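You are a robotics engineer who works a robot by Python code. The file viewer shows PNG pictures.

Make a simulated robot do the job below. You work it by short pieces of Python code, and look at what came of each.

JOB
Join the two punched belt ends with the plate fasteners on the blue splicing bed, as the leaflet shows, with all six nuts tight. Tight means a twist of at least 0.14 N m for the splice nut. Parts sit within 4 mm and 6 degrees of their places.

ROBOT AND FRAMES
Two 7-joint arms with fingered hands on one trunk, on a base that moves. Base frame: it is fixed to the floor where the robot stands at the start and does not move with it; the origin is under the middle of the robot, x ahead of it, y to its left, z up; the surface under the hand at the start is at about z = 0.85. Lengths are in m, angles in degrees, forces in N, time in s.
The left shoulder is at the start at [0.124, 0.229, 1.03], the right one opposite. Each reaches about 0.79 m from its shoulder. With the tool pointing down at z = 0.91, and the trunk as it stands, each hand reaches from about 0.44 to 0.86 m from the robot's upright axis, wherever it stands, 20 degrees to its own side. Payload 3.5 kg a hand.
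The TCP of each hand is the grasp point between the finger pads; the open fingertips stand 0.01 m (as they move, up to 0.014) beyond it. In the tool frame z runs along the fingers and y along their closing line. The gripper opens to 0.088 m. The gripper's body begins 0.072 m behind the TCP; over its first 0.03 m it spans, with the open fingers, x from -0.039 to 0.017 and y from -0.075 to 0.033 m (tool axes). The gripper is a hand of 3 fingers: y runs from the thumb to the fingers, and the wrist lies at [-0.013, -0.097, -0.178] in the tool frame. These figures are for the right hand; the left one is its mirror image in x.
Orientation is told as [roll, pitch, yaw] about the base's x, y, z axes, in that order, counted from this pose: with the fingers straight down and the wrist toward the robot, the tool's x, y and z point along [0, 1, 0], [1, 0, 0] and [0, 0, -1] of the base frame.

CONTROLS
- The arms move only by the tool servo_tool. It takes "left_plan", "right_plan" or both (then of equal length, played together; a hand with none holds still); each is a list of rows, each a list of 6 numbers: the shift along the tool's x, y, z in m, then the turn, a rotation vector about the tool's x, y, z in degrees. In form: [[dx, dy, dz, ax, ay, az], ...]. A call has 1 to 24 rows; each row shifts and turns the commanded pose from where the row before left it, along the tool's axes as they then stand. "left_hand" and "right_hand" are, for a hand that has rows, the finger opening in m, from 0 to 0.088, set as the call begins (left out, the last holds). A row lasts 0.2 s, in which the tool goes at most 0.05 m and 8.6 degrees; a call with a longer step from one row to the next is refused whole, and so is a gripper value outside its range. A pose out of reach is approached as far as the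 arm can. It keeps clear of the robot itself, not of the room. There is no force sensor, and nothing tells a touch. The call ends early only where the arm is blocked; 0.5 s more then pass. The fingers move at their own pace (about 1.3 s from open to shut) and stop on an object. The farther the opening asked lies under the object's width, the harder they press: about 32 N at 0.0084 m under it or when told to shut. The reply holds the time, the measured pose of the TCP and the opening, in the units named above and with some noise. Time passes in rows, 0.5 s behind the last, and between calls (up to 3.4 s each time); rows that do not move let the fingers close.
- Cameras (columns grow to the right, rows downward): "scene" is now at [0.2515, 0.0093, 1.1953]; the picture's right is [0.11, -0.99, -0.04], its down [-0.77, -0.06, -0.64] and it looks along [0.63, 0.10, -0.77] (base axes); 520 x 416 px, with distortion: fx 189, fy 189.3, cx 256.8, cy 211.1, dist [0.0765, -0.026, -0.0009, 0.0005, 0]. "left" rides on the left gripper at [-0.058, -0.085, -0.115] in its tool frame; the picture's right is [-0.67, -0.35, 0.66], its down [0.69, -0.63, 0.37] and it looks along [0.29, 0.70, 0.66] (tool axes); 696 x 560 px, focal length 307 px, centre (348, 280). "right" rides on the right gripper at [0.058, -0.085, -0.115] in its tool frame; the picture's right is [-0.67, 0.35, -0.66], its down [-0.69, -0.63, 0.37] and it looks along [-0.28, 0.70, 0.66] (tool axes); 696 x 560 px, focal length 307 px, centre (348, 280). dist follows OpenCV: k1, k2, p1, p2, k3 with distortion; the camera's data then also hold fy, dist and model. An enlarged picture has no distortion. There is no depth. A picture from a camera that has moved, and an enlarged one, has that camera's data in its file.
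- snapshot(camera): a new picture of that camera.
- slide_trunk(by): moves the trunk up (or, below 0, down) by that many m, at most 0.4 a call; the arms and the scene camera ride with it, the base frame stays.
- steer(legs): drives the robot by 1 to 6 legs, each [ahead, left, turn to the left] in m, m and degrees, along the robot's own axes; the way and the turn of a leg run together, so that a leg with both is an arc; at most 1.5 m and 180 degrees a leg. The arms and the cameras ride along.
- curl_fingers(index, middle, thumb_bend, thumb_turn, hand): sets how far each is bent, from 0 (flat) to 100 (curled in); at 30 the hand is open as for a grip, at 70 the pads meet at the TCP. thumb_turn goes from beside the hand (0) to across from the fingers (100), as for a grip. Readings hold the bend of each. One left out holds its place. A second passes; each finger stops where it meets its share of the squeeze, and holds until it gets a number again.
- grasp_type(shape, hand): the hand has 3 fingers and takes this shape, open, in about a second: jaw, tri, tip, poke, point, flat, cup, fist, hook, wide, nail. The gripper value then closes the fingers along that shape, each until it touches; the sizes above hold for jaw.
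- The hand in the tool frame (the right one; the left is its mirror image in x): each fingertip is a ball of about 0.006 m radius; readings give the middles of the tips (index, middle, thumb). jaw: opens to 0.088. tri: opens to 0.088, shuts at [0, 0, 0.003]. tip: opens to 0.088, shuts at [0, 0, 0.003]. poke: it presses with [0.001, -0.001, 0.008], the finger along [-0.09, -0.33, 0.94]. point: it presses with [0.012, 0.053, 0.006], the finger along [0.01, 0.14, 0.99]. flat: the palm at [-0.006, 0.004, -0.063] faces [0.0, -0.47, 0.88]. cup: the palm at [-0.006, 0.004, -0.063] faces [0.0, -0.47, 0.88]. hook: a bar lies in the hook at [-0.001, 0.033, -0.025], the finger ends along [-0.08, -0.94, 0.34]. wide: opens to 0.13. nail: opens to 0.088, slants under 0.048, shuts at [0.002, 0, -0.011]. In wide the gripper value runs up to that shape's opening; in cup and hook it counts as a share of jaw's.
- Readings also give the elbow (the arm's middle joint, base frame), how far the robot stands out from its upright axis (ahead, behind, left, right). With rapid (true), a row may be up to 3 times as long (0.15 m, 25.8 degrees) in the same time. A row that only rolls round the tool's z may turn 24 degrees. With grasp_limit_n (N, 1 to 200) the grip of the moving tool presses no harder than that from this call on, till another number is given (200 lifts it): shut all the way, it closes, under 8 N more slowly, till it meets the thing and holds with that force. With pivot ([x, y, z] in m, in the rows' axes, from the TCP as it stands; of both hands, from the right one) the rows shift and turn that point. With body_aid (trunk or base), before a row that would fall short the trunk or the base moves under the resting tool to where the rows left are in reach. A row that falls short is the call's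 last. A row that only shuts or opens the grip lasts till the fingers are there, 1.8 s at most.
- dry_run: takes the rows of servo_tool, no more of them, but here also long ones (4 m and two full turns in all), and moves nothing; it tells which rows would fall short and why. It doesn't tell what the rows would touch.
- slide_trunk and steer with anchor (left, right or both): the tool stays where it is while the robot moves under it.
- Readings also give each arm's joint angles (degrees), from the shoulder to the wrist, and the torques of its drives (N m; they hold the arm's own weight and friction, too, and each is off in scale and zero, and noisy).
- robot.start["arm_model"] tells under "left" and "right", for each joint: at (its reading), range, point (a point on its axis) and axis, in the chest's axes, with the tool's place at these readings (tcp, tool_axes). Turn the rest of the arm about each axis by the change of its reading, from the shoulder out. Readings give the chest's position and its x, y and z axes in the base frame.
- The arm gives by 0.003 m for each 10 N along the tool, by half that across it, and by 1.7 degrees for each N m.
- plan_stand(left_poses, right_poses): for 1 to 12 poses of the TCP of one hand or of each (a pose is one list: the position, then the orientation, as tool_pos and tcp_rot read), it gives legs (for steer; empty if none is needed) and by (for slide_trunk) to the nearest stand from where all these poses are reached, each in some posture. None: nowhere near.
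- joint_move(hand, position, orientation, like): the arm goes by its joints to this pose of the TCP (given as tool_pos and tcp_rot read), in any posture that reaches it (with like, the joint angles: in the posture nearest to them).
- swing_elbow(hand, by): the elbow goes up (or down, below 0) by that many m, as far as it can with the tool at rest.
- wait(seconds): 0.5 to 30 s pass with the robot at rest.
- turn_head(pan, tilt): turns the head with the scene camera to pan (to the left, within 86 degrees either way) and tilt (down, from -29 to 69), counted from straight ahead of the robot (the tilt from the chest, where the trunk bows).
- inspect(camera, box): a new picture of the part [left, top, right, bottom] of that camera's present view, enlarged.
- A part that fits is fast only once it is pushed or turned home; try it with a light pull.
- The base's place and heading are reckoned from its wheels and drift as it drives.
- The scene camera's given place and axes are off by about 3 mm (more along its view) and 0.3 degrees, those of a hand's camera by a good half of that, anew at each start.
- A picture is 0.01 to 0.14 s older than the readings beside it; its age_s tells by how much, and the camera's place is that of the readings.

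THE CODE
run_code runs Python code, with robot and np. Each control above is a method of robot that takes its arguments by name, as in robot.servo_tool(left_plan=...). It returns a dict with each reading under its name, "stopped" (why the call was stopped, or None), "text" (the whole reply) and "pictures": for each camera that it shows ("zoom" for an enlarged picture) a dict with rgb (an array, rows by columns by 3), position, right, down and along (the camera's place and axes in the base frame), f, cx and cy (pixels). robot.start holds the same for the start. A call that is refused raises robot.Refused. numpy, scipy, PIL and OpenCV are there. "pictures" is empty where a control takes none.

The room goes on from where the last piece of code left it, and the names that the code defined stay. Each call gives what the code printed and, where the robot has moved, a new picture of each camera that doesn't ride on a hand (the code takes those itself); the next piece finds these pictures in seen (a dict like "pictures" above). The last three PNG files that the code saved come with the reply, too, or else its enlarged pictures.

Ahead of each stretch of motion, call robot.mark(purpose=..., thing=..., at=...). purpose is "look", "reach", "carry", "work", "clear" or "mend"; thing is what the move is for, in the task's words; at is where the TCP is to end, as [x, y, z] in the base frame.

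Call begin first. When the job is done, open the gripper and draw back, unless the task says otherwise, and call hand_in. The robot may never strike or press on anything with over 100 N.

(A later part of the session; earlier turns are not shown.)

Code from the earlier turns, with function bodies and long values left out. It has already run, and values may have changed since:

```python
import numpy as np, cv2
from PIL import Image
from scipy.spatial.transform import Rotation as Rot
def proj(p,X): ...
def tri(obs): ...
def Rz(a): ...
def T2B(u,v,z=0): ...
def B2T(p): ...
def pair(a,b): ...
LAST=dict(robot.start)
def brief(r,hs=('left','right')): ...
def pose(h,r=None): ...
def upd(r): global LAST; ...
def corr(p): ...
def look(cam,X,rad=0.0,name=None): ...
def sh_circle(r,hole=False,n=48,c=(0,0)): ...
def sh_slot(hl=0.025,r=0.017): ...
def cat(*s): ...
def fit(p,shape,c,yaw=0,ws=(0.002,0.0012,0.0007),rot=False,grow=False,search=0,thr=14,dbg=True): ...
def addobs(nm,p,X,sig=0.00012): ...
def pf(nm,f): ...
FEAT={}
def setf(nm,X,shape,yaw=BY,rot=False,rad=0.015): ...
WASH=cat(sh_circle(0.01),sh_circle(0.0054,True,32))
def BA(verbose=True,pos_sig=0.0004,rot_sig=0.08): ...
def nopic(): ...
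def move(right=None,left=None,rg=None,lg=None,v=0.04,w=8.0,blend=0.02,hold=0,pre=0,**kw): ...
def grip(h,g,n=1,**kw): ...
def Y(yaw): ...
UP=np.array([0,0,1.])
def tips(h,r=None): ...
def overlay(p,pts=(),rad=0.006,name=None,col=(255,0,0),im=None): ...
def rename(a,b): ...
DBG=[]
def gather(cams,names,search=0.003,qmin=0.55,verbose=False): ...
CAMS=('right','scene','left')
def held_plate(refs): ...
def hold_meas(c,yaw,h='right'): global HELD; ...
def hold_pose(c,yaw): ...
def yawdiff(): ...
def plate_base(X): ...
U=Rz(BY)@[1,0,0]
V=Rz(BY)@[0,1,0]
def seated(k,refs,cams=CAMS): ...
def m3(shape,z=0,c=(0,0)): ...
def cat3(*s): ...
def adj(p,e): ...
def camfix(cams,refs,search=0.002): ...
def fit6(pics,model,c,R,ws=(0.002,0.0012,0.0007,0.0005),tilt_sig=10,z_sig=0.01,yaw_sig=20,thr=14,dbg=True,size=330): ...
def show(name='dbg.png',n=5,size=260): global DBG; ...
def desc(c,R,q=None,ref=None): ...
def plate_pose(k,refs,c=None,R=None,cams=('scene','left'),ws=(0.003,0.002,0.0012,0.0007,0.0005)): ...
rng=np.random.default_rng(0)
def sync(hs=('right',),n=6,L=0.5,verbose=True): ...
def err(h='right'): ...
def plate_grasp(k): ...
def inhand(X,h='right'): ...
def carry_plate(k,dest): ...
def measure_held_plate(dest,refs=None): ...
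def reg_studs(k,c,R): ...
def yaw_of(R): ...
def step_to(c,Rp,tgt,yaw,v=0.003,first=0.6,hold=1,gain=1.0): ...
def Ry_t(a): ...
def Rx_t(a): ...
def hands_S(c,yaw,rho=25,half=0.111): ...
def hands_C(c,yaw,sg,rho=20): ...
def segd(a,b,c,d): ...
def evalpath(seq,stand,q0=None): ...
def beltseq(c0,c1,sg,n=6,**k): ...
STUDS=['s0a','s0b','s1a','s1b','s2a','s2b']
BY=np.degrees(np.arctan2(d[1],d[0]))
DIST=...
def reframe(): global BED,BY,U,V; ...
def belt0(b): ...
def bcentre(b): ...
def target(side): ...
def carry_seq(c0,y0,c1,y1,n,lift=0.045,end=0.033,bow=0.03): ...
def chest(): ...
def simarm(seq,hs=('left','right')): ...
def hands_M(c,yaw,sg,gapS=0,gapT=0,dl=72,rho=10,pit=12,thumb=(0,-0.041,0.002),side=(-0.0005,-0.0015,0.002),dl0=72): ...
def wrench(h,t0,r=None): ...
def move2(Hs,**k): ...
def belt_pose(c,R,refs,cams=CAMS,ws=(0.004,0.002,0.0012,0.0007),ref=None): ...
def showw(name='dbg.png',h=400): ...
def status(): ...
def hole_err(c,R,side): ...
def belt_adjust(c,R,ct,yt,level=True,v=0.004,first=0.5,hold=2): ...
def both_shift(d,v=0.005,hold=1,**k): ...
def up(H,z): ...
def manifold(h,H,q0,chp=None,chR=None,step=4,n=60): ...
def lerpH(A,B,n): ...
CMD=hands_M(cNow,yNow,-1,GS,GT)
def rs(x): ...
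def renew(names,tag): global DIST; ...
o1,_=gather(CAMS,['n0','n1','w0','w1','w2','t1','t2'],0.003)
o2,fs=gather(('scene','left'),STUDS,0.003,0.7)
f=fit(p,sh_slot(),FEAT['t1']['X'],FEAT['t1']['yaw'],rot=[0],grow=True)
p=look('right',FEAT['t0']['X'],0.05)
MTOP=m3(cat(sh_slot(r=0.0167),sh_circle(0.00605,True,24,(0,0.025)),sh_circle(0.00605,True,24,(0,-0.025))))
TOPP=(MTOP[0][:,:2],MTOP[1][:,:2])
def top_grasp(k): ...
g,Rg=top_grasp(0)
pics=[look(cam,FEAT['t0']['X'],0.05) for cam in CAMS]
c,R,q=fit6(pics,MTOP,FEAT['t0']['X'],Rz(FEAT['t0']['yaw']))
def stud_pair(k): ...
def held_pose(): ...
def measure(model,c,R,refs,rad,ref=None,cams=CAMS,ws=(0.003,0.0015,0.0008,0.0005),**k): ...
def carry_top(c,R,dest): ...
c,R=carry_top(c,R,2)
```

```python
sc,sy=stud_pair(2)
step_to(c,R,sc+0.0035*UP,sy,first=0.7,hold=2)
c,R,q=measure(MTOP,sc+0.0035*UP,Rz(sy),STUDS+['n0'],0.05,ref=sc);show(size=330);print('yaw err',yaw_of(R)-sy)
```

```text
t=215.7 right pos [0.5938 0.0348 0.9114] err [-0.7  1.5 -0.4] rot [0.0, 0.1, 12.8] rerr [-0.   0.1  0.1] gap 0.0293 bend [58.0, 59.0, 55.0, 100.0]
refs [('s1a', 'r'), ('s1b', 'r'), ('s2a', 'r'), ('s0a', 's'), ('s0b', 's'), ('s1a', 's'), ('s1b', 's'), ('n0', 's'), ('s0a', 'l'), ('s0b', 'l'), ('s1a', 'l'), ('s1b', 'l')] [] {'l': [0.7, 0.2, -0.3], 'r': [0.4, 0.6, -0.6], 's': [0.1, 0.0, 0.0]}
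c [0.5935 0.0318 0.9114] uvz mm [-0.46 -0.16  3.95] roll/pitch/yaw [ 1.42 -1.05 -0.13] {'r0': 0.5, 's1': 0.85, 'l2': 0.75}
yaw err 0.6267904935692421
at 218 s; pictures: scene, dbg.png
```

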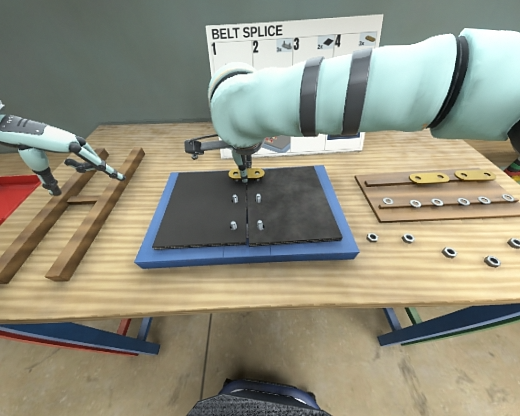

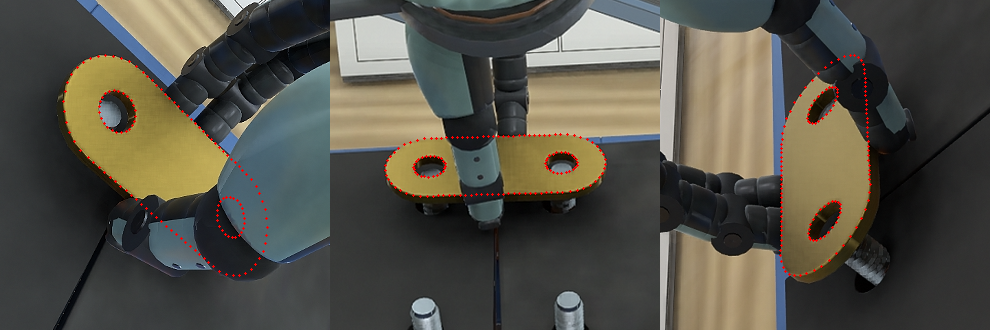

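```python
step_to(c,R,sc-0.0065*UP,sy,first=0.8,hold=1)
c,R,q=measure(MTOP,sc-0.0065*UP,Rz(sy),STUDS+['n0'],0.05,ref=sc);show('a.png',size=250)
assert c[2]<sc[2]-0.004
robot.mark(purpose='clear',thing='top plate 1',at=(CMD['right'][0]+0.03*UP).tolist())
grip('right',0.05)
c,R,q=measure(MTOP,sc-0.0115*UP,Rz(sy),STUDS+['n0'],0.05,ref=sc);show(size=330)
```

```text
t=221.1 right pos [0.5944 0.0354 0.9017] err [-0.5  1.9  0.3] rot [0.0, 0.2, 12.3] rerr [-0.   0.2  0.2] gap 0.0292 bend [59.0, 59.0, 55.0, 100.0]
refs [('s1a', 'r'), ('s1b', 'r'), ('s2a', 'r'), ('s0a', 's'), ('s0b', 's'), ('s1a', 's'), ('s1b', 's'), ('s2a', 's'), ('s2b', 's'), ('n0', 's'), ('s0a', 'l'), ('s0b', 'l'), ('s1a', 'l'), ('s1b', 'l'), ('s2a', 'l'), ('s2b', 'l')] [] {'l': [0.9, 0.2, -0.4], 'r': [1.0, -0.0, -0.5], 's': [0.1, -0.1, 0.2]}
c [0.594  0.0325 0.9019] uvz mm [ 0.2   0.43 -5.55] roll/pitch/yaw [ 1.46 -0.74 -0.78] {'r0': 0.51, 's1': 0.73, 'l2': 0.72}
t=225.0 right pos [0.5945 0.035  0.9018] err [-0.4  1.5  0.4] rot [0.0, 0.1, 12.3] rerr [-0.   0.1  0.2] gap 0.0497 bend [47.0, 48.0, 47.0, 100.0]
refs [('s1a', 'r'), ('s1b', 'r'), ('s2a', 'r'), ('s0a', 's'), ('s0b', 's'), ('s1a', 's'), ('s1b', 's'), ('s2a', 's'), ('s2b', 's'), ('n0', 's'), ('s0a', 'l'), ('s0b', 'l'), ('s1a', 'l'), ('s1b', 'l'), ('s2a', 'l'), ('s2b', 'l')] [] {'l': [0.8, 0.2, -0.4], 'r': [1.0, -0.0, -0.4], 's': [-0.0, -0.2, 0.2]}
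c [0.5942 0.033  0.8958] uvz mm [  0.48   0.84 -11.66] roll/pitch/yaw [-0.02 -0.26 -0.25] {'r0': 0.53, 's1': 0.7, 'l2': 0.85}
at 227 s; pictures: scene, a.png, dbg.png
```

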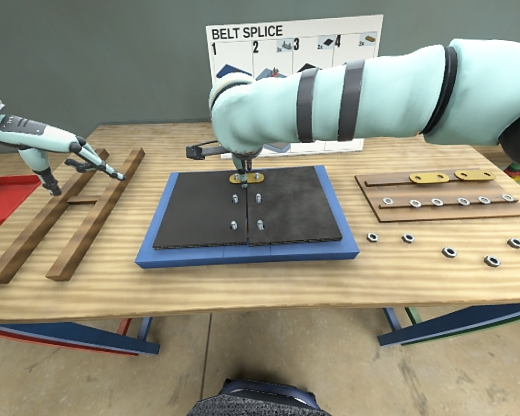

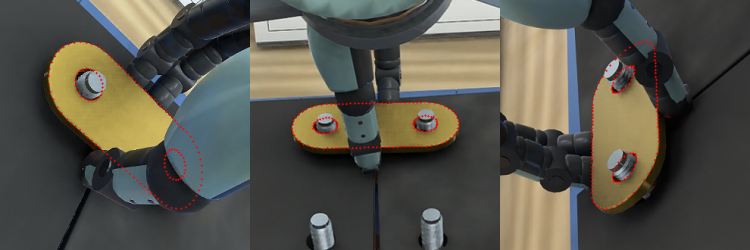

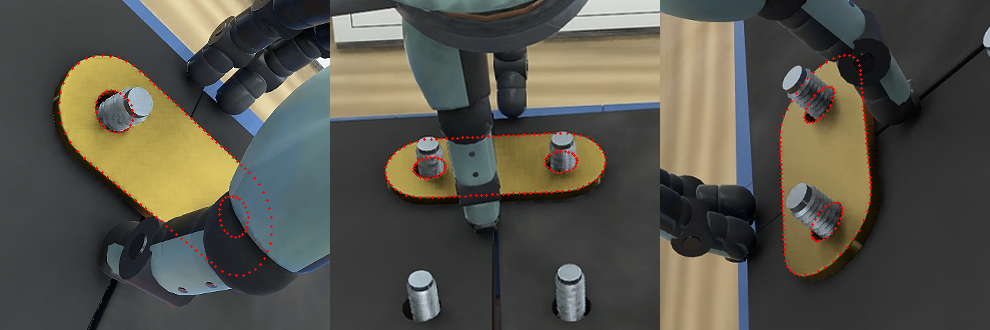

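```python
FEAT['t0']['gone']=True
def fetch_top(k):
    g,Rg=top_grasp(k);p,R=CMD['right'];F=FEAT['t%d'%k]
    robot.mark(purpose='reach',thing='top plate %d'%(k+1),at=g.tolist())
    move(right=[(p+0.04*UP,R),(g+0.06*UP,Rg),(g+0.018*UP,Rg)],v=0.04,blend=0.025,hold=1)
    c,R,q=measure(MTOP,F['X'],Rz(F['yaw']),['w0','w1','w2','w3','w4','n1'],0.05,ref=F['X'],cams=('right','scene'),tilt_sig=0.2,z_sig=0.0002,dbg=False)
    assert q['r0']>0.35 and np.linalg.norm(c-F['X'])<0.002
    F['yaw']=yaw_of(R);g,Rg=top_grasp(k)
    move(right=[(g-0.5*err()*[1,1,0],Rg)],v=0.012,hold=1)
    grip('right',0.0,grasp_limit_n=7);print(LAST['right_fingertips'])
    c,R,q=measure(MTOP,F['X'],Rz(F['yaw']),['w0','w1','w2','w3','w4','n1'],0.05,ref=F['X'],cams=('right','scene'));print(inhand(c));show('a.png',size=250)
    assert 0.026<LAST['right_finger_gap']<0.036 and R[2,2]>0.997
    F['gone']=True;return c,R
c,R=fetch_top(1)
c,R=carry_top(c,R,1)
```

```text
t=230.6 right pos [ 0.6863 -0.3842  0.8881] err [-0.9  1.3 -0.9] rot [0.3, 0.1, 12.8] rerr [ 0.3  0.2 -0. ] gap 0.0498 bend [47.0, 47.0, 48.0, 100.0]
refs [('w1', 'r'), ('w2', 'r'), ('w0', 's'), ('w1', 's'), ('w2', 's'), ('w3', 's'), ('w4', 's'), ('n1', 's')] [] {'r': [-0.9, 0.7, 0.4], 's': [0.1, -0.1, -0.1]}
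c [ 0.6874 -0.3863  0.871 ] uvz mm [-0.29  0.24  0.15] roll/pitch/yaw [-0.01  0.3   0.21] {'r0': 0.62, 's1': 0.75}
t=233.1 right pos [ 0.6884 -0.3852  0.8705] err [ 0.7  1.  -0.5] rot [0.2, 0.3, 13.5] rerr [ 0.1  0.3 -0.1] gap 0.0498 bend [47.0, 47.0, 48.0, 100.0]
t=234.6 right pos [ 0.6884 -0.3853  0.8704] err [ 0.7  0.9 -0.6] rot [0.2, 0.3, 13.5] rerr [ 0.1  0.3 -0.1] gap 0.0301 bend [57.0, 57.0, 55.0, 100.0]
[[0.0052, 0.0206, 0.0026], [-0.0085, 0.0198, 0.0028], [0.0001, -0.0215, 0.0009]]
refs [('w1', 'r'), ('w2', 'r'), ('w0', 's'), ('w1', 's'), ('w2', 's'), ('w3', 's'), ('w4', 's'), ('n1', 's')] [] {'r': [0.3, 0.2, -0.8], 's': [0.0, -0.0, 0.1]}
c [ 0.6894 -0.3861  0.8708] uvz mm [ 1.65 -0.02 -0.02] roll/pitch/yaw [-0.11  0.34 -1.  ] {'r0': 0.51, 's1': 0.72}
[-1.   0.8 -0.4]
t=239.7 right pos [0.5238 0.0162 0.9165] err [-1.5 -0.1  0.5] rot [0.2, 0.2, 14.3] rerr [0.1 0.2 0.1] gap 0.0288 bend [57.0, 57.0, 56.0, 100.0]
refs [('s0a', 'r'), ('s0b', 'r'), ('s2a', 'r'), ('s0a', 's'), ('s0b', 's'), ('n0', 's'), ('s0a', 'l'), ('s0b', 'l'), ('s2a', 'l'), ('s2b', 'l')] [] {'l': [0.8, 0.2, -0.3], 'r': [0.7, 0.5, -0.6], 's': [-0.0, 0.1, 0.1]}
c [0.526  0.0146 0.9161] uvz mm [-0.42 -0.79  8.67] roll/pitch/yaw [ 0.72 -0.38 -0.22] {'r0': 0.51, 's1': 0.84, 'l2': 0.8}
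yaw err 0.0817142839705518
at 242 s; pictures: scene, a.png, dbg.png
```

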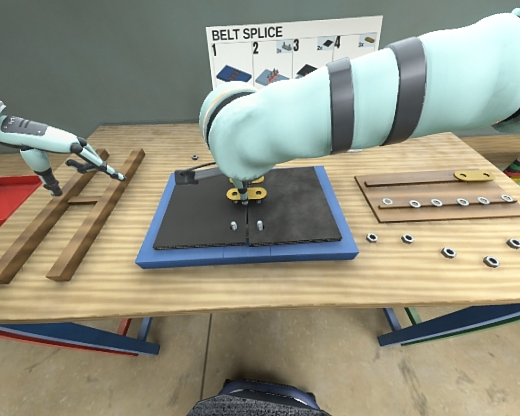

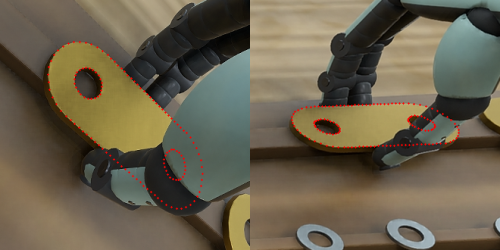

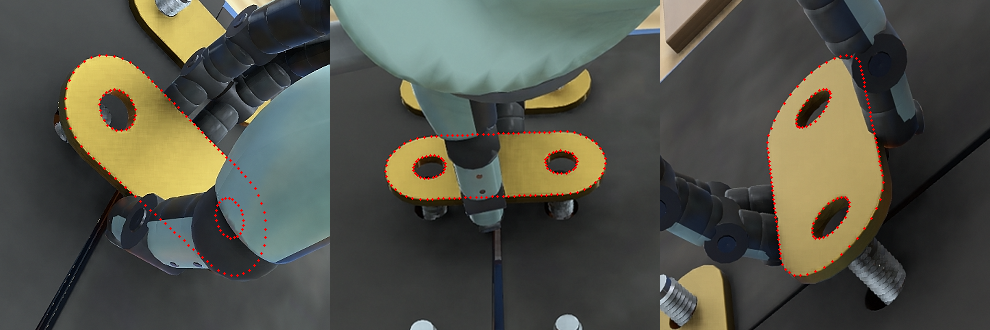

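```python
def put_top(c,R,k):
    sc,sy=stud_pair(k)
    step_to(c,R,sc+0.0035*UP,sy,first=0.7,hold=2)
    c,R,q=measure(MTOP,sc+0.0035*UP,Rz(sy),STUDS+['n0'],0.05,ref=sc,dbg=False)
    assert np.linalg.norm((c-sc)[:2])<0.0012 and abs(yaw_of(R)-sy)<1.5
    step_to(c,R,sc-0.0065*UP,sy,first=0.8,hold=1)
    c,R,q=measure(MTOP,sc-0.0065*UP,Rz(sy),STUDS+['n0'],0.05,ref=sc,dbg=False)
    assert c[2]<sc[2]-0.004
    robot.mark(purpose='clear',thing='top plate',at=(CMD['right'][0]+0.03*UP).tolist())
    grip('right',0.048)
    c,R,q=measure(MTOP,sc-0.0115*UP,Rz(sy),STUDS+['n0'],0.05,ref=sc);show('b.png',size=250)
    assert c[2]<sc[2]-0.0105
put_top(c,R,1)
g,Rg=top_grasp(2);p,R=CMD['right'];r=move(right=[(p+0.04*UP,R),(g+0.06*UP,Rg),(g,Rg)],dry=True);assert 'every row is in reach' in r['text']
c,R=fetch_top(2)
c,R=carry_top(c,R,0)
```

```text
t=245.2 right pos [0.526  0.0176 0.9107] err [ 0.5  0.5 -0.1] rot [0.3, 0.2, 14.3] rerr [0.2 0.3 0.2] gap 0.0288 bend [57.0, 57.0, 56.0, 100.0]
refs [('s0a', 'r'), ('s0b', 'r'), ('s1a', 'r'), ('s2a', 'r'), ('s0a', 's'), ('s0b', 's'), ('s1a', 's'), ('s1b', 's'), ('n0', 's'), ('s0a', 'l'), ('s0b', 'l'), ('s2a', 'l'), ('s2b', 'l')] [] {'l': [0.8, 0.2, -0.3], 'r': [0.9, 0.6, -0.4], 's': [-0.1, 0.1, 0.0]}
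c [0.5264 0.0158 0.9103] uvz mm [0.22 0.29 2.93] roll/pitch/yaw [ 0.71 -0.27 -0.13] {'r0': 0.51, 's1': 0.88, 'l2': 0.8}
t=249.4 right pos [0.5244 0.0177 0.9023] err [-0.9  0.9  0.9] rot [0.3, 0.1, 14.3] rerr [0.3 0.2 0.4] gap 0.0288 bend [57.0, 57.0, 56.0, 100.0]
refs [('s0a', 'r'), ('s0b', 'r'), ('s1a', 'r'), ('s2a', 'r'), ('s0a', 's'), ('s0b', 's'), ('s1a', 's'), ('s1b', 's'), ('n0', 's'), ('s0a', 'l'), ('s0b', 'l'), ('s1a', 'l'), ('s1b', 'l'), ('s2a', 'l'), ('s2b', 'l')] [] {'l': [0.8, 0.2, -0.3], 'r': [1.3, 0.1, 0.6], 's': [-0.0, 0.1, 0.0]}
c [0.5258 0.0162 0.9016] uvz mm [-0.26  0.82 -5.77] roll/pitch/yaw [ 0.34 -0.48 -0.2 ] {'r0': 0.47, 's1': 0.75, 'l2': 0.73}
t=253.3 right pos [0.5243 0.0174 0.9021] err [-1.   0.6  0.7] rot [0.2, 0.1, 14.3] rerr [0.2 0.1 0.4] gap 0.0517 bend [47.0, 45.0, 47.0, 100.0]
refs [('s0a', 'r'), ('s0b', 'r'), ('s1a', 'r'), ('s2a', 'r'), ('s0a', 's'), ('s0b', 's'), ('s1a', 's'), ('s1b', 's'), ('n0', 's'), ('s0a', 'l'), ('s0b', 'l'), ('s1a', 'l'), ('s1b', 'l'), ('s2a', 'l'), ('s2b', 'l')] [] {'l': [0.7, 0.3, -0.2], 'r': [1.3, 0.2, 0.7], 's': [-0.0, 0.0, -0.1]}
c [0.5261 0.0163 0.8957] uvz mm [  0.     0.78 -11.72] roll/pitch/yaw [-0.   -0.07 -0.48] {'r0': 0.25, 's1': 0.78, 'l2': 0.93}
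DRY 18 every row is in reach
right fingertips at the last pose, as now bent (base frame): [[0.741, -0.475, 0.868], [0.743, -0.489, 0.868], [0.682, -0.49, 0.869]]
t=261.1 right pos [ 0.7138 -0.4843  0.8892] err [1.6 1.5 0.2] rot [-0.1, -0.3, 10.0] rerr [-0.  -0.3  0.2] gap 0.0476 bend [48.0, 49.0, 49.0, 100.0]
refs [('w4', 'r'), ('w0', 's'), ('w1', 's'), ('w2', 's'), ('w3', 's'), ('w4', 's'), ('n1', 's')] [] {'r': [1.4, 0.8, -0.1], 's': [0.1, 0.1, 0.0]}
c [ 0.7119 -0.4866  0.871 ] uvz mm [-0.7   0.31  0.19] roll/pitch/yaw [-0.09  0.74 -3.09] {'r0': 0.57, 's1': 0.63}
t=263.5 right pos [ 0.7127 -0.4863  0.8688] err [ 1.3  0.3 -2.2] rot [-0.1, -0.1, 10.5] rerr [-0.1 -0.1  0.2] gap 0.0476 bend [48.0, 49.0, 49.0, 100.0]
t=264.8 right pos [ 0.7128 -0.4863  0.8688] err [ 1.4  0.3 -2.2] rot [-0.1, -0.1, 10.5] rerr [-0.1 -0.1  0.2] gap 0.0315 bend [58.0, 57.0, 55.0, 100.0]
[[0.0045, 0.0204, 0.003], [-0.0097, 0.0218, 0.0032], [0.0002, -0.0232, 0.0024]]
refs [('w4', 'r'), ('w0', 's'), ('w1', 's'), ('w2', 's'), ('w3', 's'), ('w4', 's'), ('n1', 's')] [] {'r': [-0.1, 0.2, -0.1], 's': [-0.0, 0.2, 0.2]}
c [ 0.7124 -0.4868  0.871 ] uvz mm [-0.23 -0.03  0.18] roll/pitch/yaw [-0.26  1.71 -0.94] {'r0': 0.42, 's1': 0.55}
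[-0.5 -0.5 -2.2]
t=271.0 right pos [ 0.4585 -0.0009  0.9125] err [-0.1 -0.5 -1.7] rot [0.2, -0.2, 10.8] rerr [ 0.2 -0.2 -0. ] gap 0.0291 bend [58.0, 57.0, 56.0, 100.0]
refs [('s1a', 'r'), ('s2a', 'r'), ('s2b', 'r'), ('n0', 'r'), ('n0', 's'), ('s1a', 'l'), ('s1b', 'l'), ('s2a', 'l'), ('s2b', 'l')] [] {'l': [0.7, 0.2, -0.2], 'r': [-0.3, 0.2, 0.5], 's': [0.0, 0.0, 0.0]}
c [ 0.4584 -0.0017  0.9138] uvz mm [ 0.04 -0.82  6.4 ] roll/pitch/yaw [ 1.18  1.19 -3.22] {'r0': 0.35, 's1': 0.05, 'l2': 0.53}
yaw err -2.5989913258376074
at 273 s; pictures: scene, b.png, a.png, dbg.png
```

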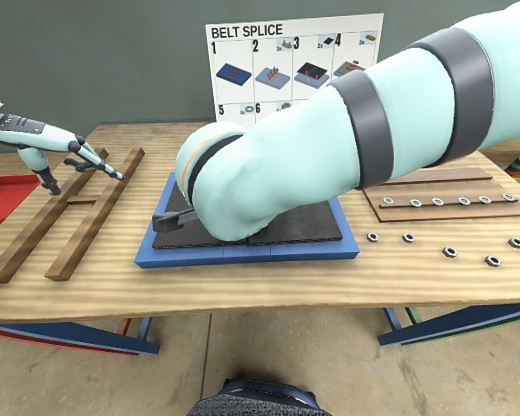

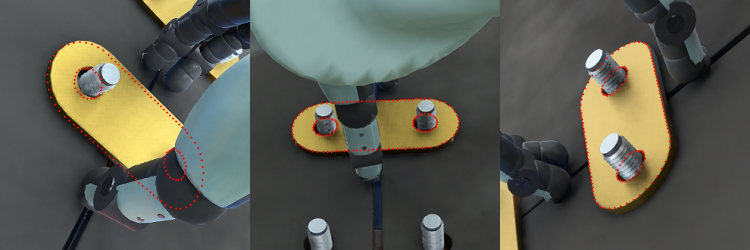

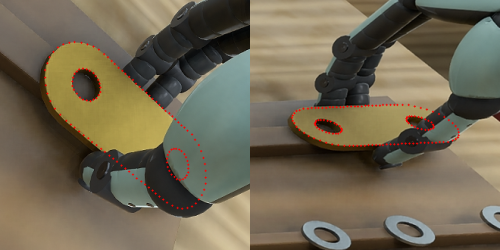

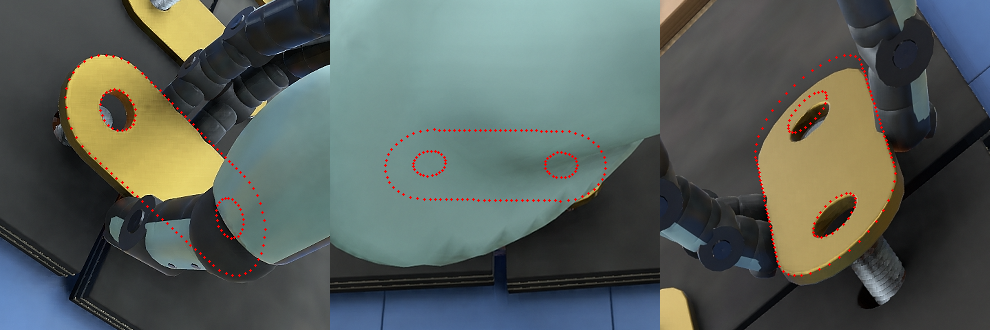

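```python
sc,sy=stud_pair(0);FULL={}
def multi(model,c,R,refs,rad,starts,ref=None,cams=CAMS,ws=(0.002,0.0012,0.0007,0.0005),**k):
    E,_=camfix(cams,refs);pics=[adj(p,E[p['cam']]) for p in (look(cam,c,rad) for cam in cams) if p is not None];best=None
    for dc,rv in starts:
        try: o=fit6(pics,model,c+dc,Rot.from_rotvec(np.radians(rv)).as_matrix()@R,ws=ws,dbg=False,**k)
        except Exception: continue
        s=sum(o[2].values())
        if best is None or s>best[0]:best=(s,o)
    c,R,q=fit6(pics,model,best[1][0],best[1][1],ws=ws[-2:],**k);desc(c,R,q,ref);return c,R,q
c,R,q=multi(MTOP,sc+0.006*UP,Rz(sy),STUDS+['n0'],0.05,[(z*UP,a*U) for z in (-0.002,0,0.001) for a in (2,4,6)],ref=sc,cams=('right','left'));show(size=330)
```

```text
refs [('s1a', 'r'), ('s2a', 'r'), ('s2b', 'r'), ('n0', 'r'), ('s1a', 'l'), ('s1b', 'l'), ('s2a', 'l'), ('s2b', 'l')] [] {'l': [0.7, 0.2, -0.2], 'r': [-0.2, 0.2, 0.5]}
c [ 0.4584 -0.0021  0.9125] uvz mm [-0.02 -1.16  5.13] roll/pitch/yaw [ 0.07 -0.36 -2.24] {'r0': 0.46, 'l1': 0.9}
at 277 s; pictures: dbg.png
```

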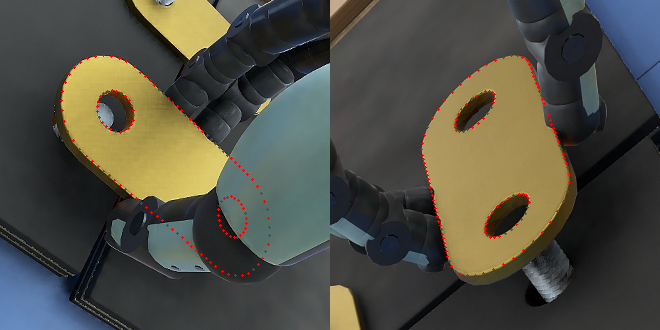

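```python
RL=('right','left')
step_to(c,R,sc+0.0035*UP,sy,first=0.8,hold=2)
c,R,q=measure(MTOP,sc+0.0035*UP,Rz(sy),STUDS+['n0'],0.05,ref=sc,dbg=False,cams=RL)
assert np.linalg.norm((c-sc)[:2])<0.0012 and abs(yaw_of(R)-sy)<1.5
step_to(c,R,sc-0.005*UP,sy,first=0.8,hold=1)
c,R,q=measure(MTOP,sc-0.005*UP,Rz(sy),STUDS+['n0'],0.05,ref=sc,dbg=False,cams=RL)
assert c[2]<sc[2]-0.003
robot.mark(purpose='clear',thing='top plate 3',at=(CMD['right'][0]+0.03*UP).tolist())
grip('right',0.048)
c,R,q=measure(MTOP,sc-0.0115*UP,Rz(sy),STUDS+['n0'],0.05,ref=sc,cams=RL);show('b.png',size=330)
```

```text
t=279.4 right pos [ 0.4582 -0.0001  0.9114] err [-0.1 -0.8 -1.2] rot [0.3, -0.1, 12.3] rerr [ 0.3 -0.  -0.1] gap 0.0292 bend [57.0, 57.0, 56.0, 100.0]
refs [('s1a', 'r'), ('s2a', 'r'), ('s2b', 'r'), ('s1a', 'l'), ('s1b', 'l'), ('s2a', 'l'), ('s2b', 'l')] [] {'l': [0.7, 0.2, -0.2], 'r': [0.5, -0.9, 0.4]}
c [ 0.4592 -0.0011  0.9116] uvz mm [ 0.92 -0.41  4.2 ] roll/pitch/yaw [ 2.61  0.65 -1.12] {'r0': 0.49, 'l1': 0.87}
t=282.7 right pos [0.4565 0.0001 0.9029] err [-0.8 -0.8 -0.5] rot [0.1, 0.0, 12.8] rerr [ 0.1  0.  -0.1] gap 0.0291 bend [57.0, 57.0, 56.0, 100.0]
refs [('s0a', 'r'), ('s1a', 'r'), ('s2a', 'r'), ('s2b', 'r'), ('s0a', 'l'), ('s0b', 'l'), ('s1a', 'l'), ('s1b', 'l'), ('s2a', 'l'), ('s2b', 'l')] [] {'l': [0.8, 0.2, -0.3], 'r': [0.4, -0.6, -0.0]}
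c [ 0.4577 -0.0009  0.9019] uvz mm [-0.47  0.11 -5.53] roll/pitch/yaw [ 2.59  0.66 -0.65] {'r0': 0.46, 'l1': 0.84}
t=285.4 right pos [0.4565 0.     0.9026] err [-0.8 -0.9 -0.8] rot [0.1, 0.0, 12.8] rerr [ 0.1  0.  -0.1] gap 0.0466 bend [48.0, 49.0, 49.0, 100.0]
refs [('s0a', 'r'), ('s1a', 'r'), ('s2a', 'r'), ('s0a', 'l'), ('s0b', 'l'), ('s1a', 'l'), ('s1b', 'l'), ('s2a', 'l'), ('s2b', 'l')] [] {'l': [0.8, 0.2, -0.3], 'r': [0.4, -0.6, 0.1]}
c [ 0.4572 -0.0007  0.8958] uvz mm [ -0.95   0.47 -11.64] roll/pitch/yaw [-0.03 -0.04 -0.43] {'r0': 0.55, 'l1': 0.88}
at 287 s; pictures: scene, b.png
```

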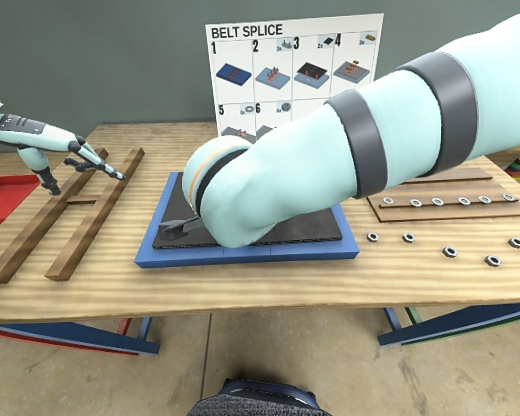

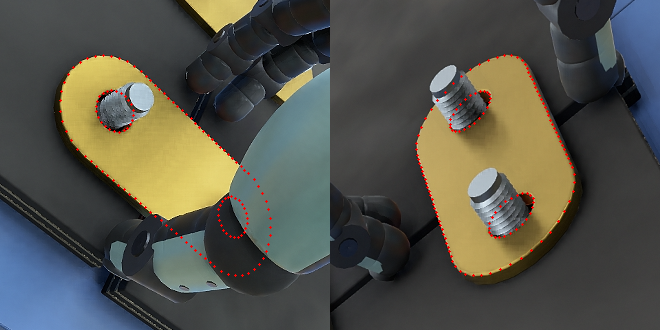

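```python
MWASH=m3(cat(sh_circle(0.01,n=60),sh_circle(0.0054,True,40)))
setf('w5',T2B(-0.014,-0.548,0.8687),WASH)
def wash_grasp(k,yaw=None):
    R=Y(BY if yaw is None else yaw);return FEAT['w%d'%k]['X']-0.001*UP-R@[-0.0012,0.0,0.0027],R
def live(pref): return [n for n in FEAT if n[0] in pref and n[1:].isdigit() and not FEAT[n].get('gone')]
def true_pose(E,h='right'):
    # tool pose from the reading and the hand camera's correction
    p,R=pose(h);e=E[h];Rr=Rot.from_rotvec(np.radians(e[3:])).as_matrix();o=corr(FULL[h])['position'];return o+e[:3]+Rr@(p-o),Rr@R
g,Rg=wash_grasp(1);p,R=CMD['right']
robot.mark(purpose='reach',thing='washer 1',at=g.tolist())
move(right=[(p+0.035*UP,R),(g+0.06*UP,Rg),(g+0.015*UP,Rg)],v=0.04,blend=0.025,hold=2,rg=0.038);print(LAST['right_fingertips'])
o,fs=gather(['scene'],['w5'],0.012,0.5,True)
for n,p_,x in o:FEAT[n]['X']=x
E,o=camfix(('right','scene'),live('wn'));print(Rz(-BY)@(true_pose(E)[0]-g)*1e3)
p=look('right',FEAT['w1']['X'],0.04);overlay(p,tips('right'),name='a.png');
```

```text
t=290.7 right pos [ 0.5999 -0.3353  0.885 ] err [ 1.3  0.3 -0.4] rot [0.0, -0.1, 13.5] rerr [ 0.  -0.1  0.1] gap 0.0389 bend [53.0, 52.0, 53.0, 100.0]
[[0.0057, 0.0251, 0.003], [-0.0086, 0.025, 0.0036], [0.0005, -0.026, 0.0028]]
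('scene', 'w5') [ 0.646  -0.5201  0.8687] yaw 12.80 g 0.00 q 0.96 rms 0.11
refs [('w0', 'r'), ('w1', 'r'), ('w3', 'r'), ('w4', 'r'), ('w5', 'r'), ('w0', 's'), ('w1', 's'), ('w3', 's'), ('w4', 's'), ('w5', 's'), ('n0', 's'), ('n1', 's'), ('n2', 's'), ('n3', 's')] [] {'r': [0.1, -1.1, 0.8], 's': [0.2, 0.1, -0.2]}
[ 1.2565 -1.2301 15.5999]
at 293 s; pictures: scene, a.png
```

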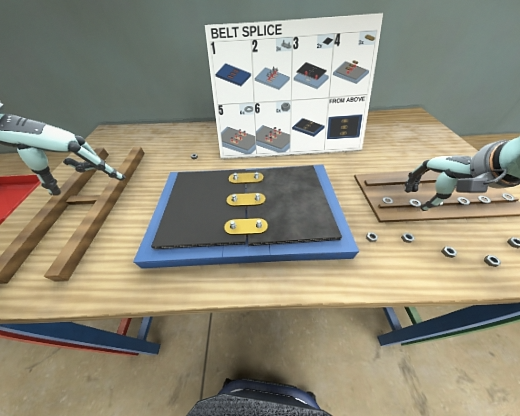

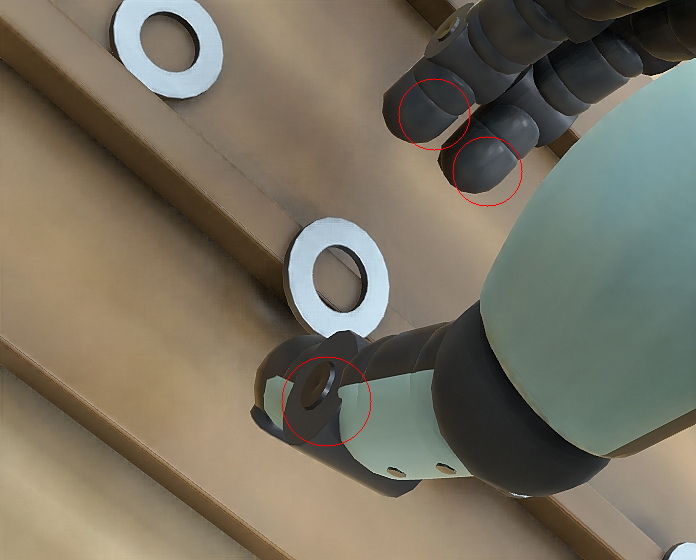

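```python
E,o=camfix(CAMS,live('wn')+STUDS);pt,Rt=true_pose(E);T=pt+np.array(LAST['right_fingertips'])@Rt.T
for cam,nm in (('left','a.png'),('scene','b.png')):
    p=adj(look(cam,pt-0.005*UP,0.03),E[cam]);im=overlay(p,T);print(cam,proj(p,T).round(),p['f']/np.linalg.norm(pt-p['position'])/1e3)
    for t in T: cv2.line(im,tuple(proj(p,t).astype(int).tolist()),tuple(proj(p,t-0.01*UP).astype(int).tolist()),(0,255,0),1)
    m=proj(p,pt).astype(int);w=130 if cam=='left' else 100
    Image.fromarray(cv2.resize(im[max(0,m[1]-w):m[1]+w,max(0,m[0]-w):m[0]+w],(650,650),interpolation=cv2.INTER_CUBIC)).save(nm)
```

```text
refs [('w0', 'r'), ('w1', 'r'), ('w3', 'r'), ('w4', 'r'), ('w5', 'r'), ('w0', 's'), ('w1', 's'), ('w3', 's'), ('w4', 's'), ('w5', 's'), ('n0', 's'), ('n1', 's'), ('n2', 's'), ('n3', 's'), ('s0a', 's'), ('s0b', 's'), ('s1a', 's'), ('s1b', 's'), ('s2a', 's'), ('s2b', 's'), ('w0', 'l'), ('w1', 'l'), ('w2', 'l'), ('w3', 'l'), ('w4', 'l'), ('n1', 'l'), ('s0a', 'l'), ('s0b', 'l'), ('s1a', 'l'), ('s1b', 'l'), ('s2a', 'l'), ('s2b', 'l')] [] {'l': [-0.1, 1.0, -0.3], 'r': [0.1, -1.0, 0.8], 's': [0.0, -0.0, 0.1]}
left [[289. 298.]
 [287. 281.]
 [412. 153.]] 2.564176522043888
scene [[215. 159.]
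 [255. 159.]
 [312. 266.]] 2.230076717932229
at 300 s; pictures: a.png, b.png
```

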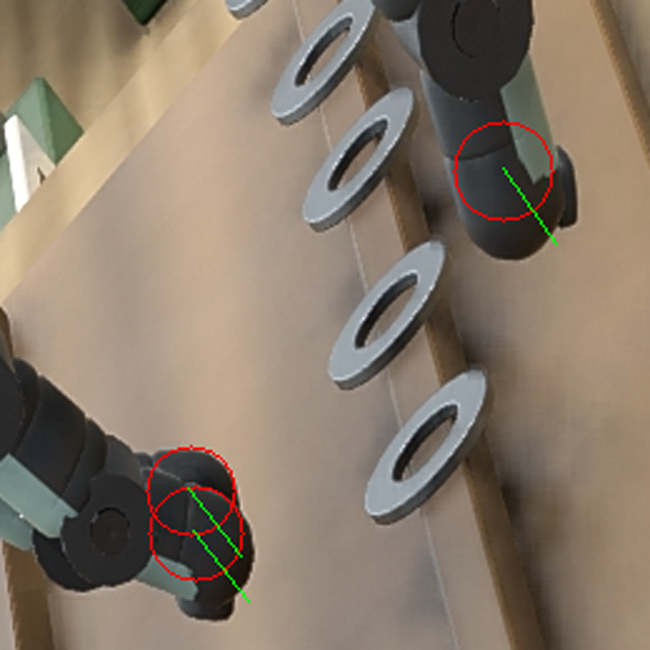

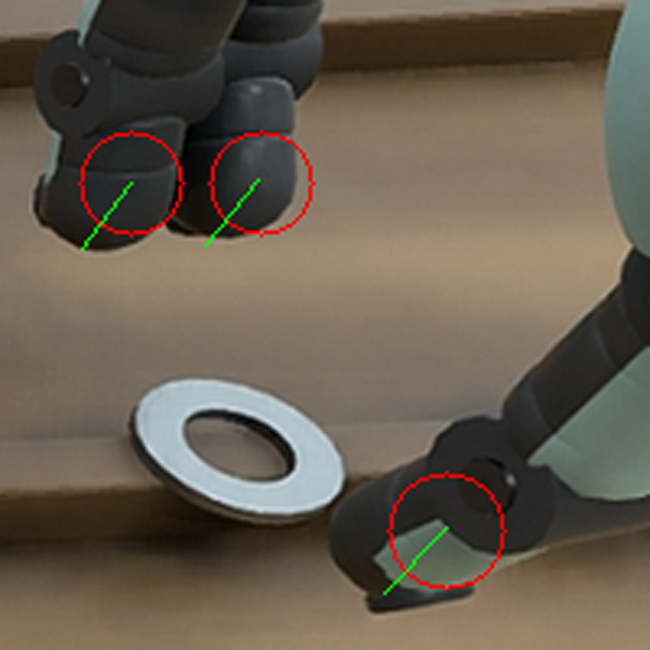

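```python
def drytips(h='right',n=8):
    p,R=CMD[h];o=[]
    for i in range(n):
        d=rng.uniform(-0.004,0.004,3);r=robot.dry_run(**{h+'_plan':[[*map(float,d),0,0,0]]})
        o.append((np.array(r[h+' fingertips at the last pose, as now bent (base frame)'])-p)@R-d)
    return np.mean(o,axis=0)*1e3
print(drytips().round(1),LAST['right_fingertips'])
pL=adj(look('left',pt-0.005*UP,0.03),E['left']);pS=adj(look('scene',pt-0.005*UP,0.03),E['scene']);pR=adj(look('right',FEAT['w1']['X'],0.04),E['right'])
mL=proj(pL,pt).astype(int);mS=proj(pS,pt).astype(int)
def cl(u,v):return mL[0]-130+u*260/650,mL[1]-130+v*260/650
def cs_(u,v):return mS[0]-100+u*200/650,mS[1]-100+v*200/650
for nm,ob in (('thumb',[(pL,*cl(508,212)),(pS,*cs_(382,545)),(pR,288,383)]),('index',[(pL,*cl(208,556)),(pS,*cs_(105,200)),(pR,416,112)]),('middle',[(pS,*cs_(243,188)),(pR,472,160)])):
    X,e=tri(ob);print(nm,(Rt.T@(X-pt)*1e3).round(1),e)
nopic()
```

```text
[[  5.4  25.2   4.1]
 [ -8.5  25.2   4.1]
 [  0.5 -25.8   4.1]] [[0.0057, 0.0251, 0.003], [-0.0086, 0.025, 0.0036], [0.0005, -0.026, 0.0028]]
thumb [  5.1 -25.2   5.4] [1.14, 0.3, 0.86]
index [ 7.4 25.1  5.5] [0.19, 0.14, 0.21]
middle [-3.3 21.4  0.7] [0.1, 0.1]
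at 302 s; pictures: scene, none.png
```

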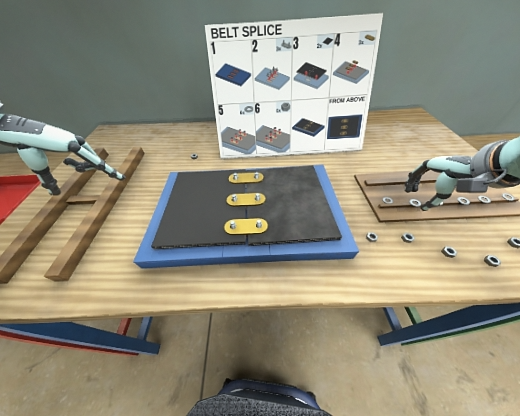

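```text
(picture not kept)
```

```python
def wash_grasp(k,yaw=None):
    R=Y(BY if yaw is None else yaw);return FEAT['w%d'%k]['X']-0.001*UP-R@[-0.0003,-0.0005,0.0038],R
g,Rg=wash_grasp(1);d=g-pt
move(right=[(CMD['right'][0]+d*[0.7,0.7,1],Rg)],v=0.008,hold=2)
E,o=camfix(('right','scene'),[n for n in live('wn') if n!='w1']);print('at',Rz(-BY)@(true_pose(E)[0]-g)*1e3)
grip('right',0.0,grasp_limit_n=5);print(LAST['right_fingertips'])
c,R,q=measure(MWASH,FEAT['w1']['X'],np.eye(3),[n for n in live('wn') if n!='w1'],0.02,ref=FEAT['w1']['X'],yaw_sig=0.01);print(inhand(c));show(size=330)
```

```text
t=305.3 right pos [ 0.5979 -0.3349  0.8701] err [-0.1  0.6 -0.7] rot [0.0, -0.1, 13.4] rerr [ 0.  -0.1 -0. ] gap 0.0389 bend [53.0, 52.0, 53.0, 100.0]
refs [('w0', 'r'), ('w3', 'r'), ('w4', 'r'), ('w5', 'r'), ('w0', 's'), ('w4', 's'), ('w5', 's'), ('n0', 's'), ('n1', 's'), ('n2', 's'), ('n3', 's')] [] {'r': [-0.5, 0.6, 0.2], 's': [0.1, 0.1, -0.2]}
at [-1.4438  2.3646 -1.2367]
t=308.7 right pos [ 0.5981 -0.3349  0.8699] err [ 0.1  0.6 -0.9] rot [0.0, -0.1, 13.5] rerr [ 0.  -0.1  0.1] gap 0.0094 bend [69.0, 67.0, 65.0, 100.0]
[[0.0048, 0.0067, 0.003], [-0.009, 0.0102, 0.0024], [0.0005, -0.0103, 0.0025]]
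refs [('w0', 'r'), ('w2', 'r'), ('w3', 'r'), ('w4', 'r'), ('w5', 'r'), ('w0', 's'), ('w4', 's'), ('w5', 's'), ('n0', 's'), ('n1', 's'), ('n2', 's'), ('n3', 's'), ('w0', 'l'), ('w2', 'l'), ('n1', 'l')] [] {'l': [-0.3, -0.1, -0.2], 'r': [-0.5, 0.7, 0.2], 's': [0.0, 0.2, -0.1]}
c [ 0.5976 -0.3354  0.8689] uvz mm [-0.85  1.64  0.27] roll/pitch/yaw [  1.02   4.91 -13.38] {'r0': 0.1, 's1': 0.3, 'l2': 0.46}
[-0.3 -0.6  1. ]
at 312 s; pictures: scene, dbg.png
```

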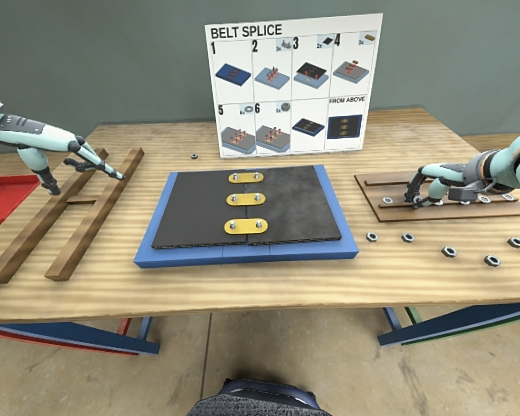

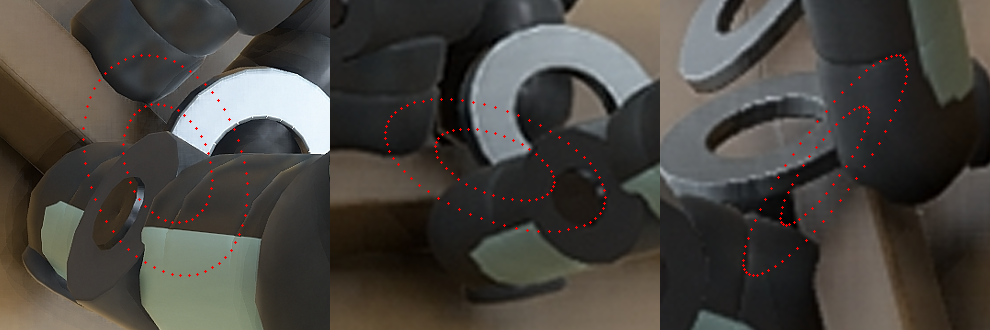

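```python
FULL={};X=FEAT['w1']['X']-0.008*V
for cam,nm in (('right','a.png'),('scene','b.png'),('left','c.png')):
    p=look(cam,X,0.035);im=overlay(p,tips('right'))
    if cam!='right':
        m=proj(p,X).astype(int);w=120;im=cv2.resize(im[max(0,m[1]-w):m[1]+w,max(0,m[0]-w):m[0]+w],(560,560),interpolation=cv2.INTER_CUBIC)
    Image.fromarray(im).save(nm)
```

```text
at 315 s; pictures: a.png, b.png, c.png
```

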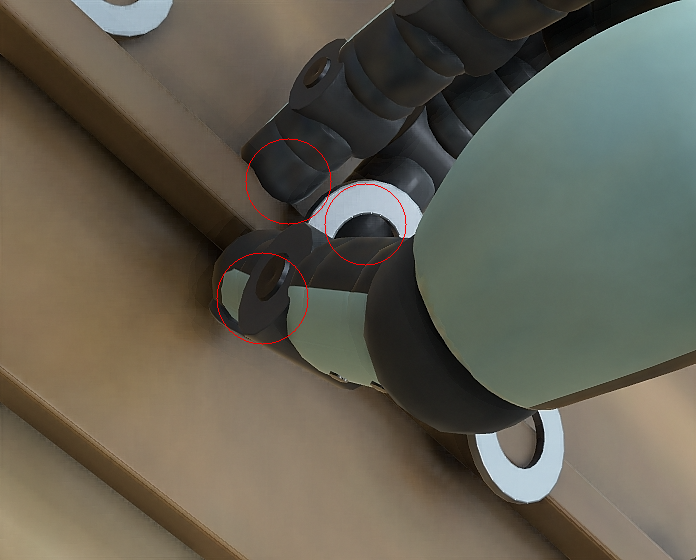

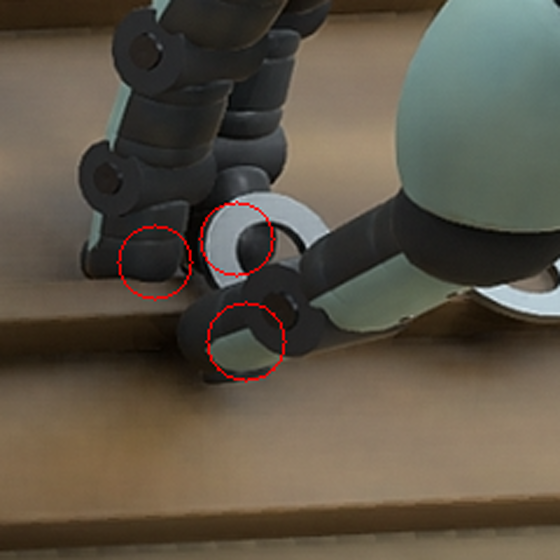

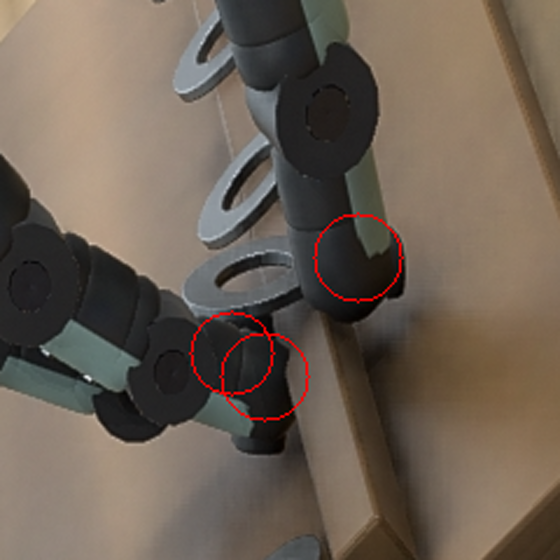

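```python
c0=FEAT['w1']['X']
starts=[(du*U+dv*V+dz*UP,rv) for du in (0.0,0.003) for dv in (-0.005,-0.008) for dz in (0.005,0.008) for rv in (-30*V,-42*V)]
c,R,q=multi(MWASH,c0,np.eye(3),[n for n in live('wn') if n!='w1'],0.03,starts,ref=c0,yaw_sig=5,tilt_sig=30,ws=(0.003,0.002,0.0012,0.0007));print(inhand(c),Rz(-BY)@R[:,2]);show(size=330)
```

```text
refs [('w0', 'r'), ('w2', 'r'), ('w3', 'r'), ('w4', 'r'), ('w5', 'r'), ('w0', 's'), ('w4', 's'), ('w5', 's'), ('n0', 's'), ('n1', 's'), ('n2', 's'), ('n3', 's'), ('w0', 'l'), ('w2', 'l'), ('n1', 'l')] [] {'l': [-0.3, 0.2, -0.1], 'r': [-0.4, 0.7, 0.1], 's': [0.2, 0.0, -0.2]}
c [ 0.6021 -0.3417  0.8722] uvz mm [ 2.04 -5.58  3.56] roll/pitch/yaw [  7.46 -28.41 -13.9 ] {'r0': 0.37, 's1': 0.51, 'l2': 0.61}
[-7.6  2.3 -2.3] [-0.4891 -0.0126  0.8722]
at 320 s; pictures: dbg.png
```

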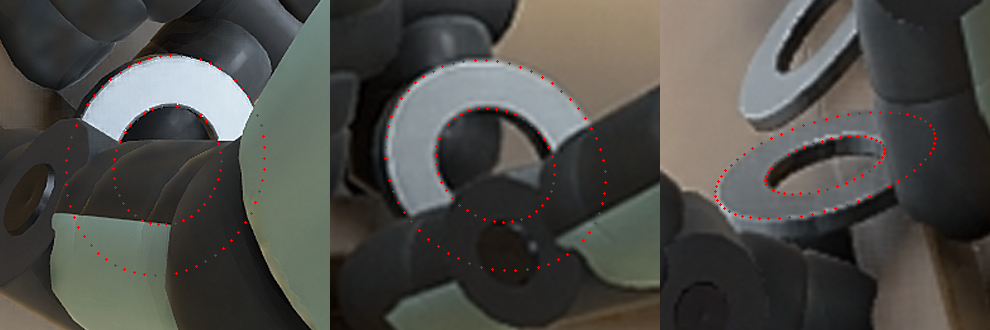

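```python
robot.mark(purpose='mend',thing='washer 1',at=(CMD['right'][0]+0.02*UP).tolist())
grip('right',0.04)
p,R=CMD['right'];move(right=[(p+0.025*UP,R)],v=0.012)
r=upd(robot.grasp_type(shape='nail',hand='right'));brief(r,['right']);print(r['right_fingertips'])
X=FEAT['w1']['X']
for cam,nm in (('right','a.png'),('scene','b.png')):
    p=look(cam,X+0.01*UP,0.06);overlay(p,tips('right'),name=nm)
```

```text
t=321.2 right pos [ 0.5979 -0.335   0.8702] err [-0.1  0.5 -0.6] rot [0.0, -0.1, 13.5] rerr [ 0.  -0.1  0.1] gap 0.0388 bend [51.0, 52.0, 55.0, 100.0]
t=322.3 right pos [ 0.5976 -0.3355  0.894 ] err [-0.4  0.  -1.8] rot [0.0, -0.1, 13.4] rerr [ 0.  -0.1 -0. ] gap 0.0390 bend [51.0, 52.0, 54.0, 100.0]
t=323.2 stopped=None
 right pos [0.5974, -0.3353, 0.8941] rot [0.0, -0.1, 13.4] gap 0.0797 bend [32.0, 90.0, 34.0, 98.0] q [114.5, 93.5, -89.9, 118.0, 95.4, -65.0, 66.8]
[[0.0015, 0.0465, 0.0036], [-0.0075, -0.0024, -0.0345], [0.0006, -0.0494, 0.0023]]
at 324 s; pictures: scene, a.png, b.png
```

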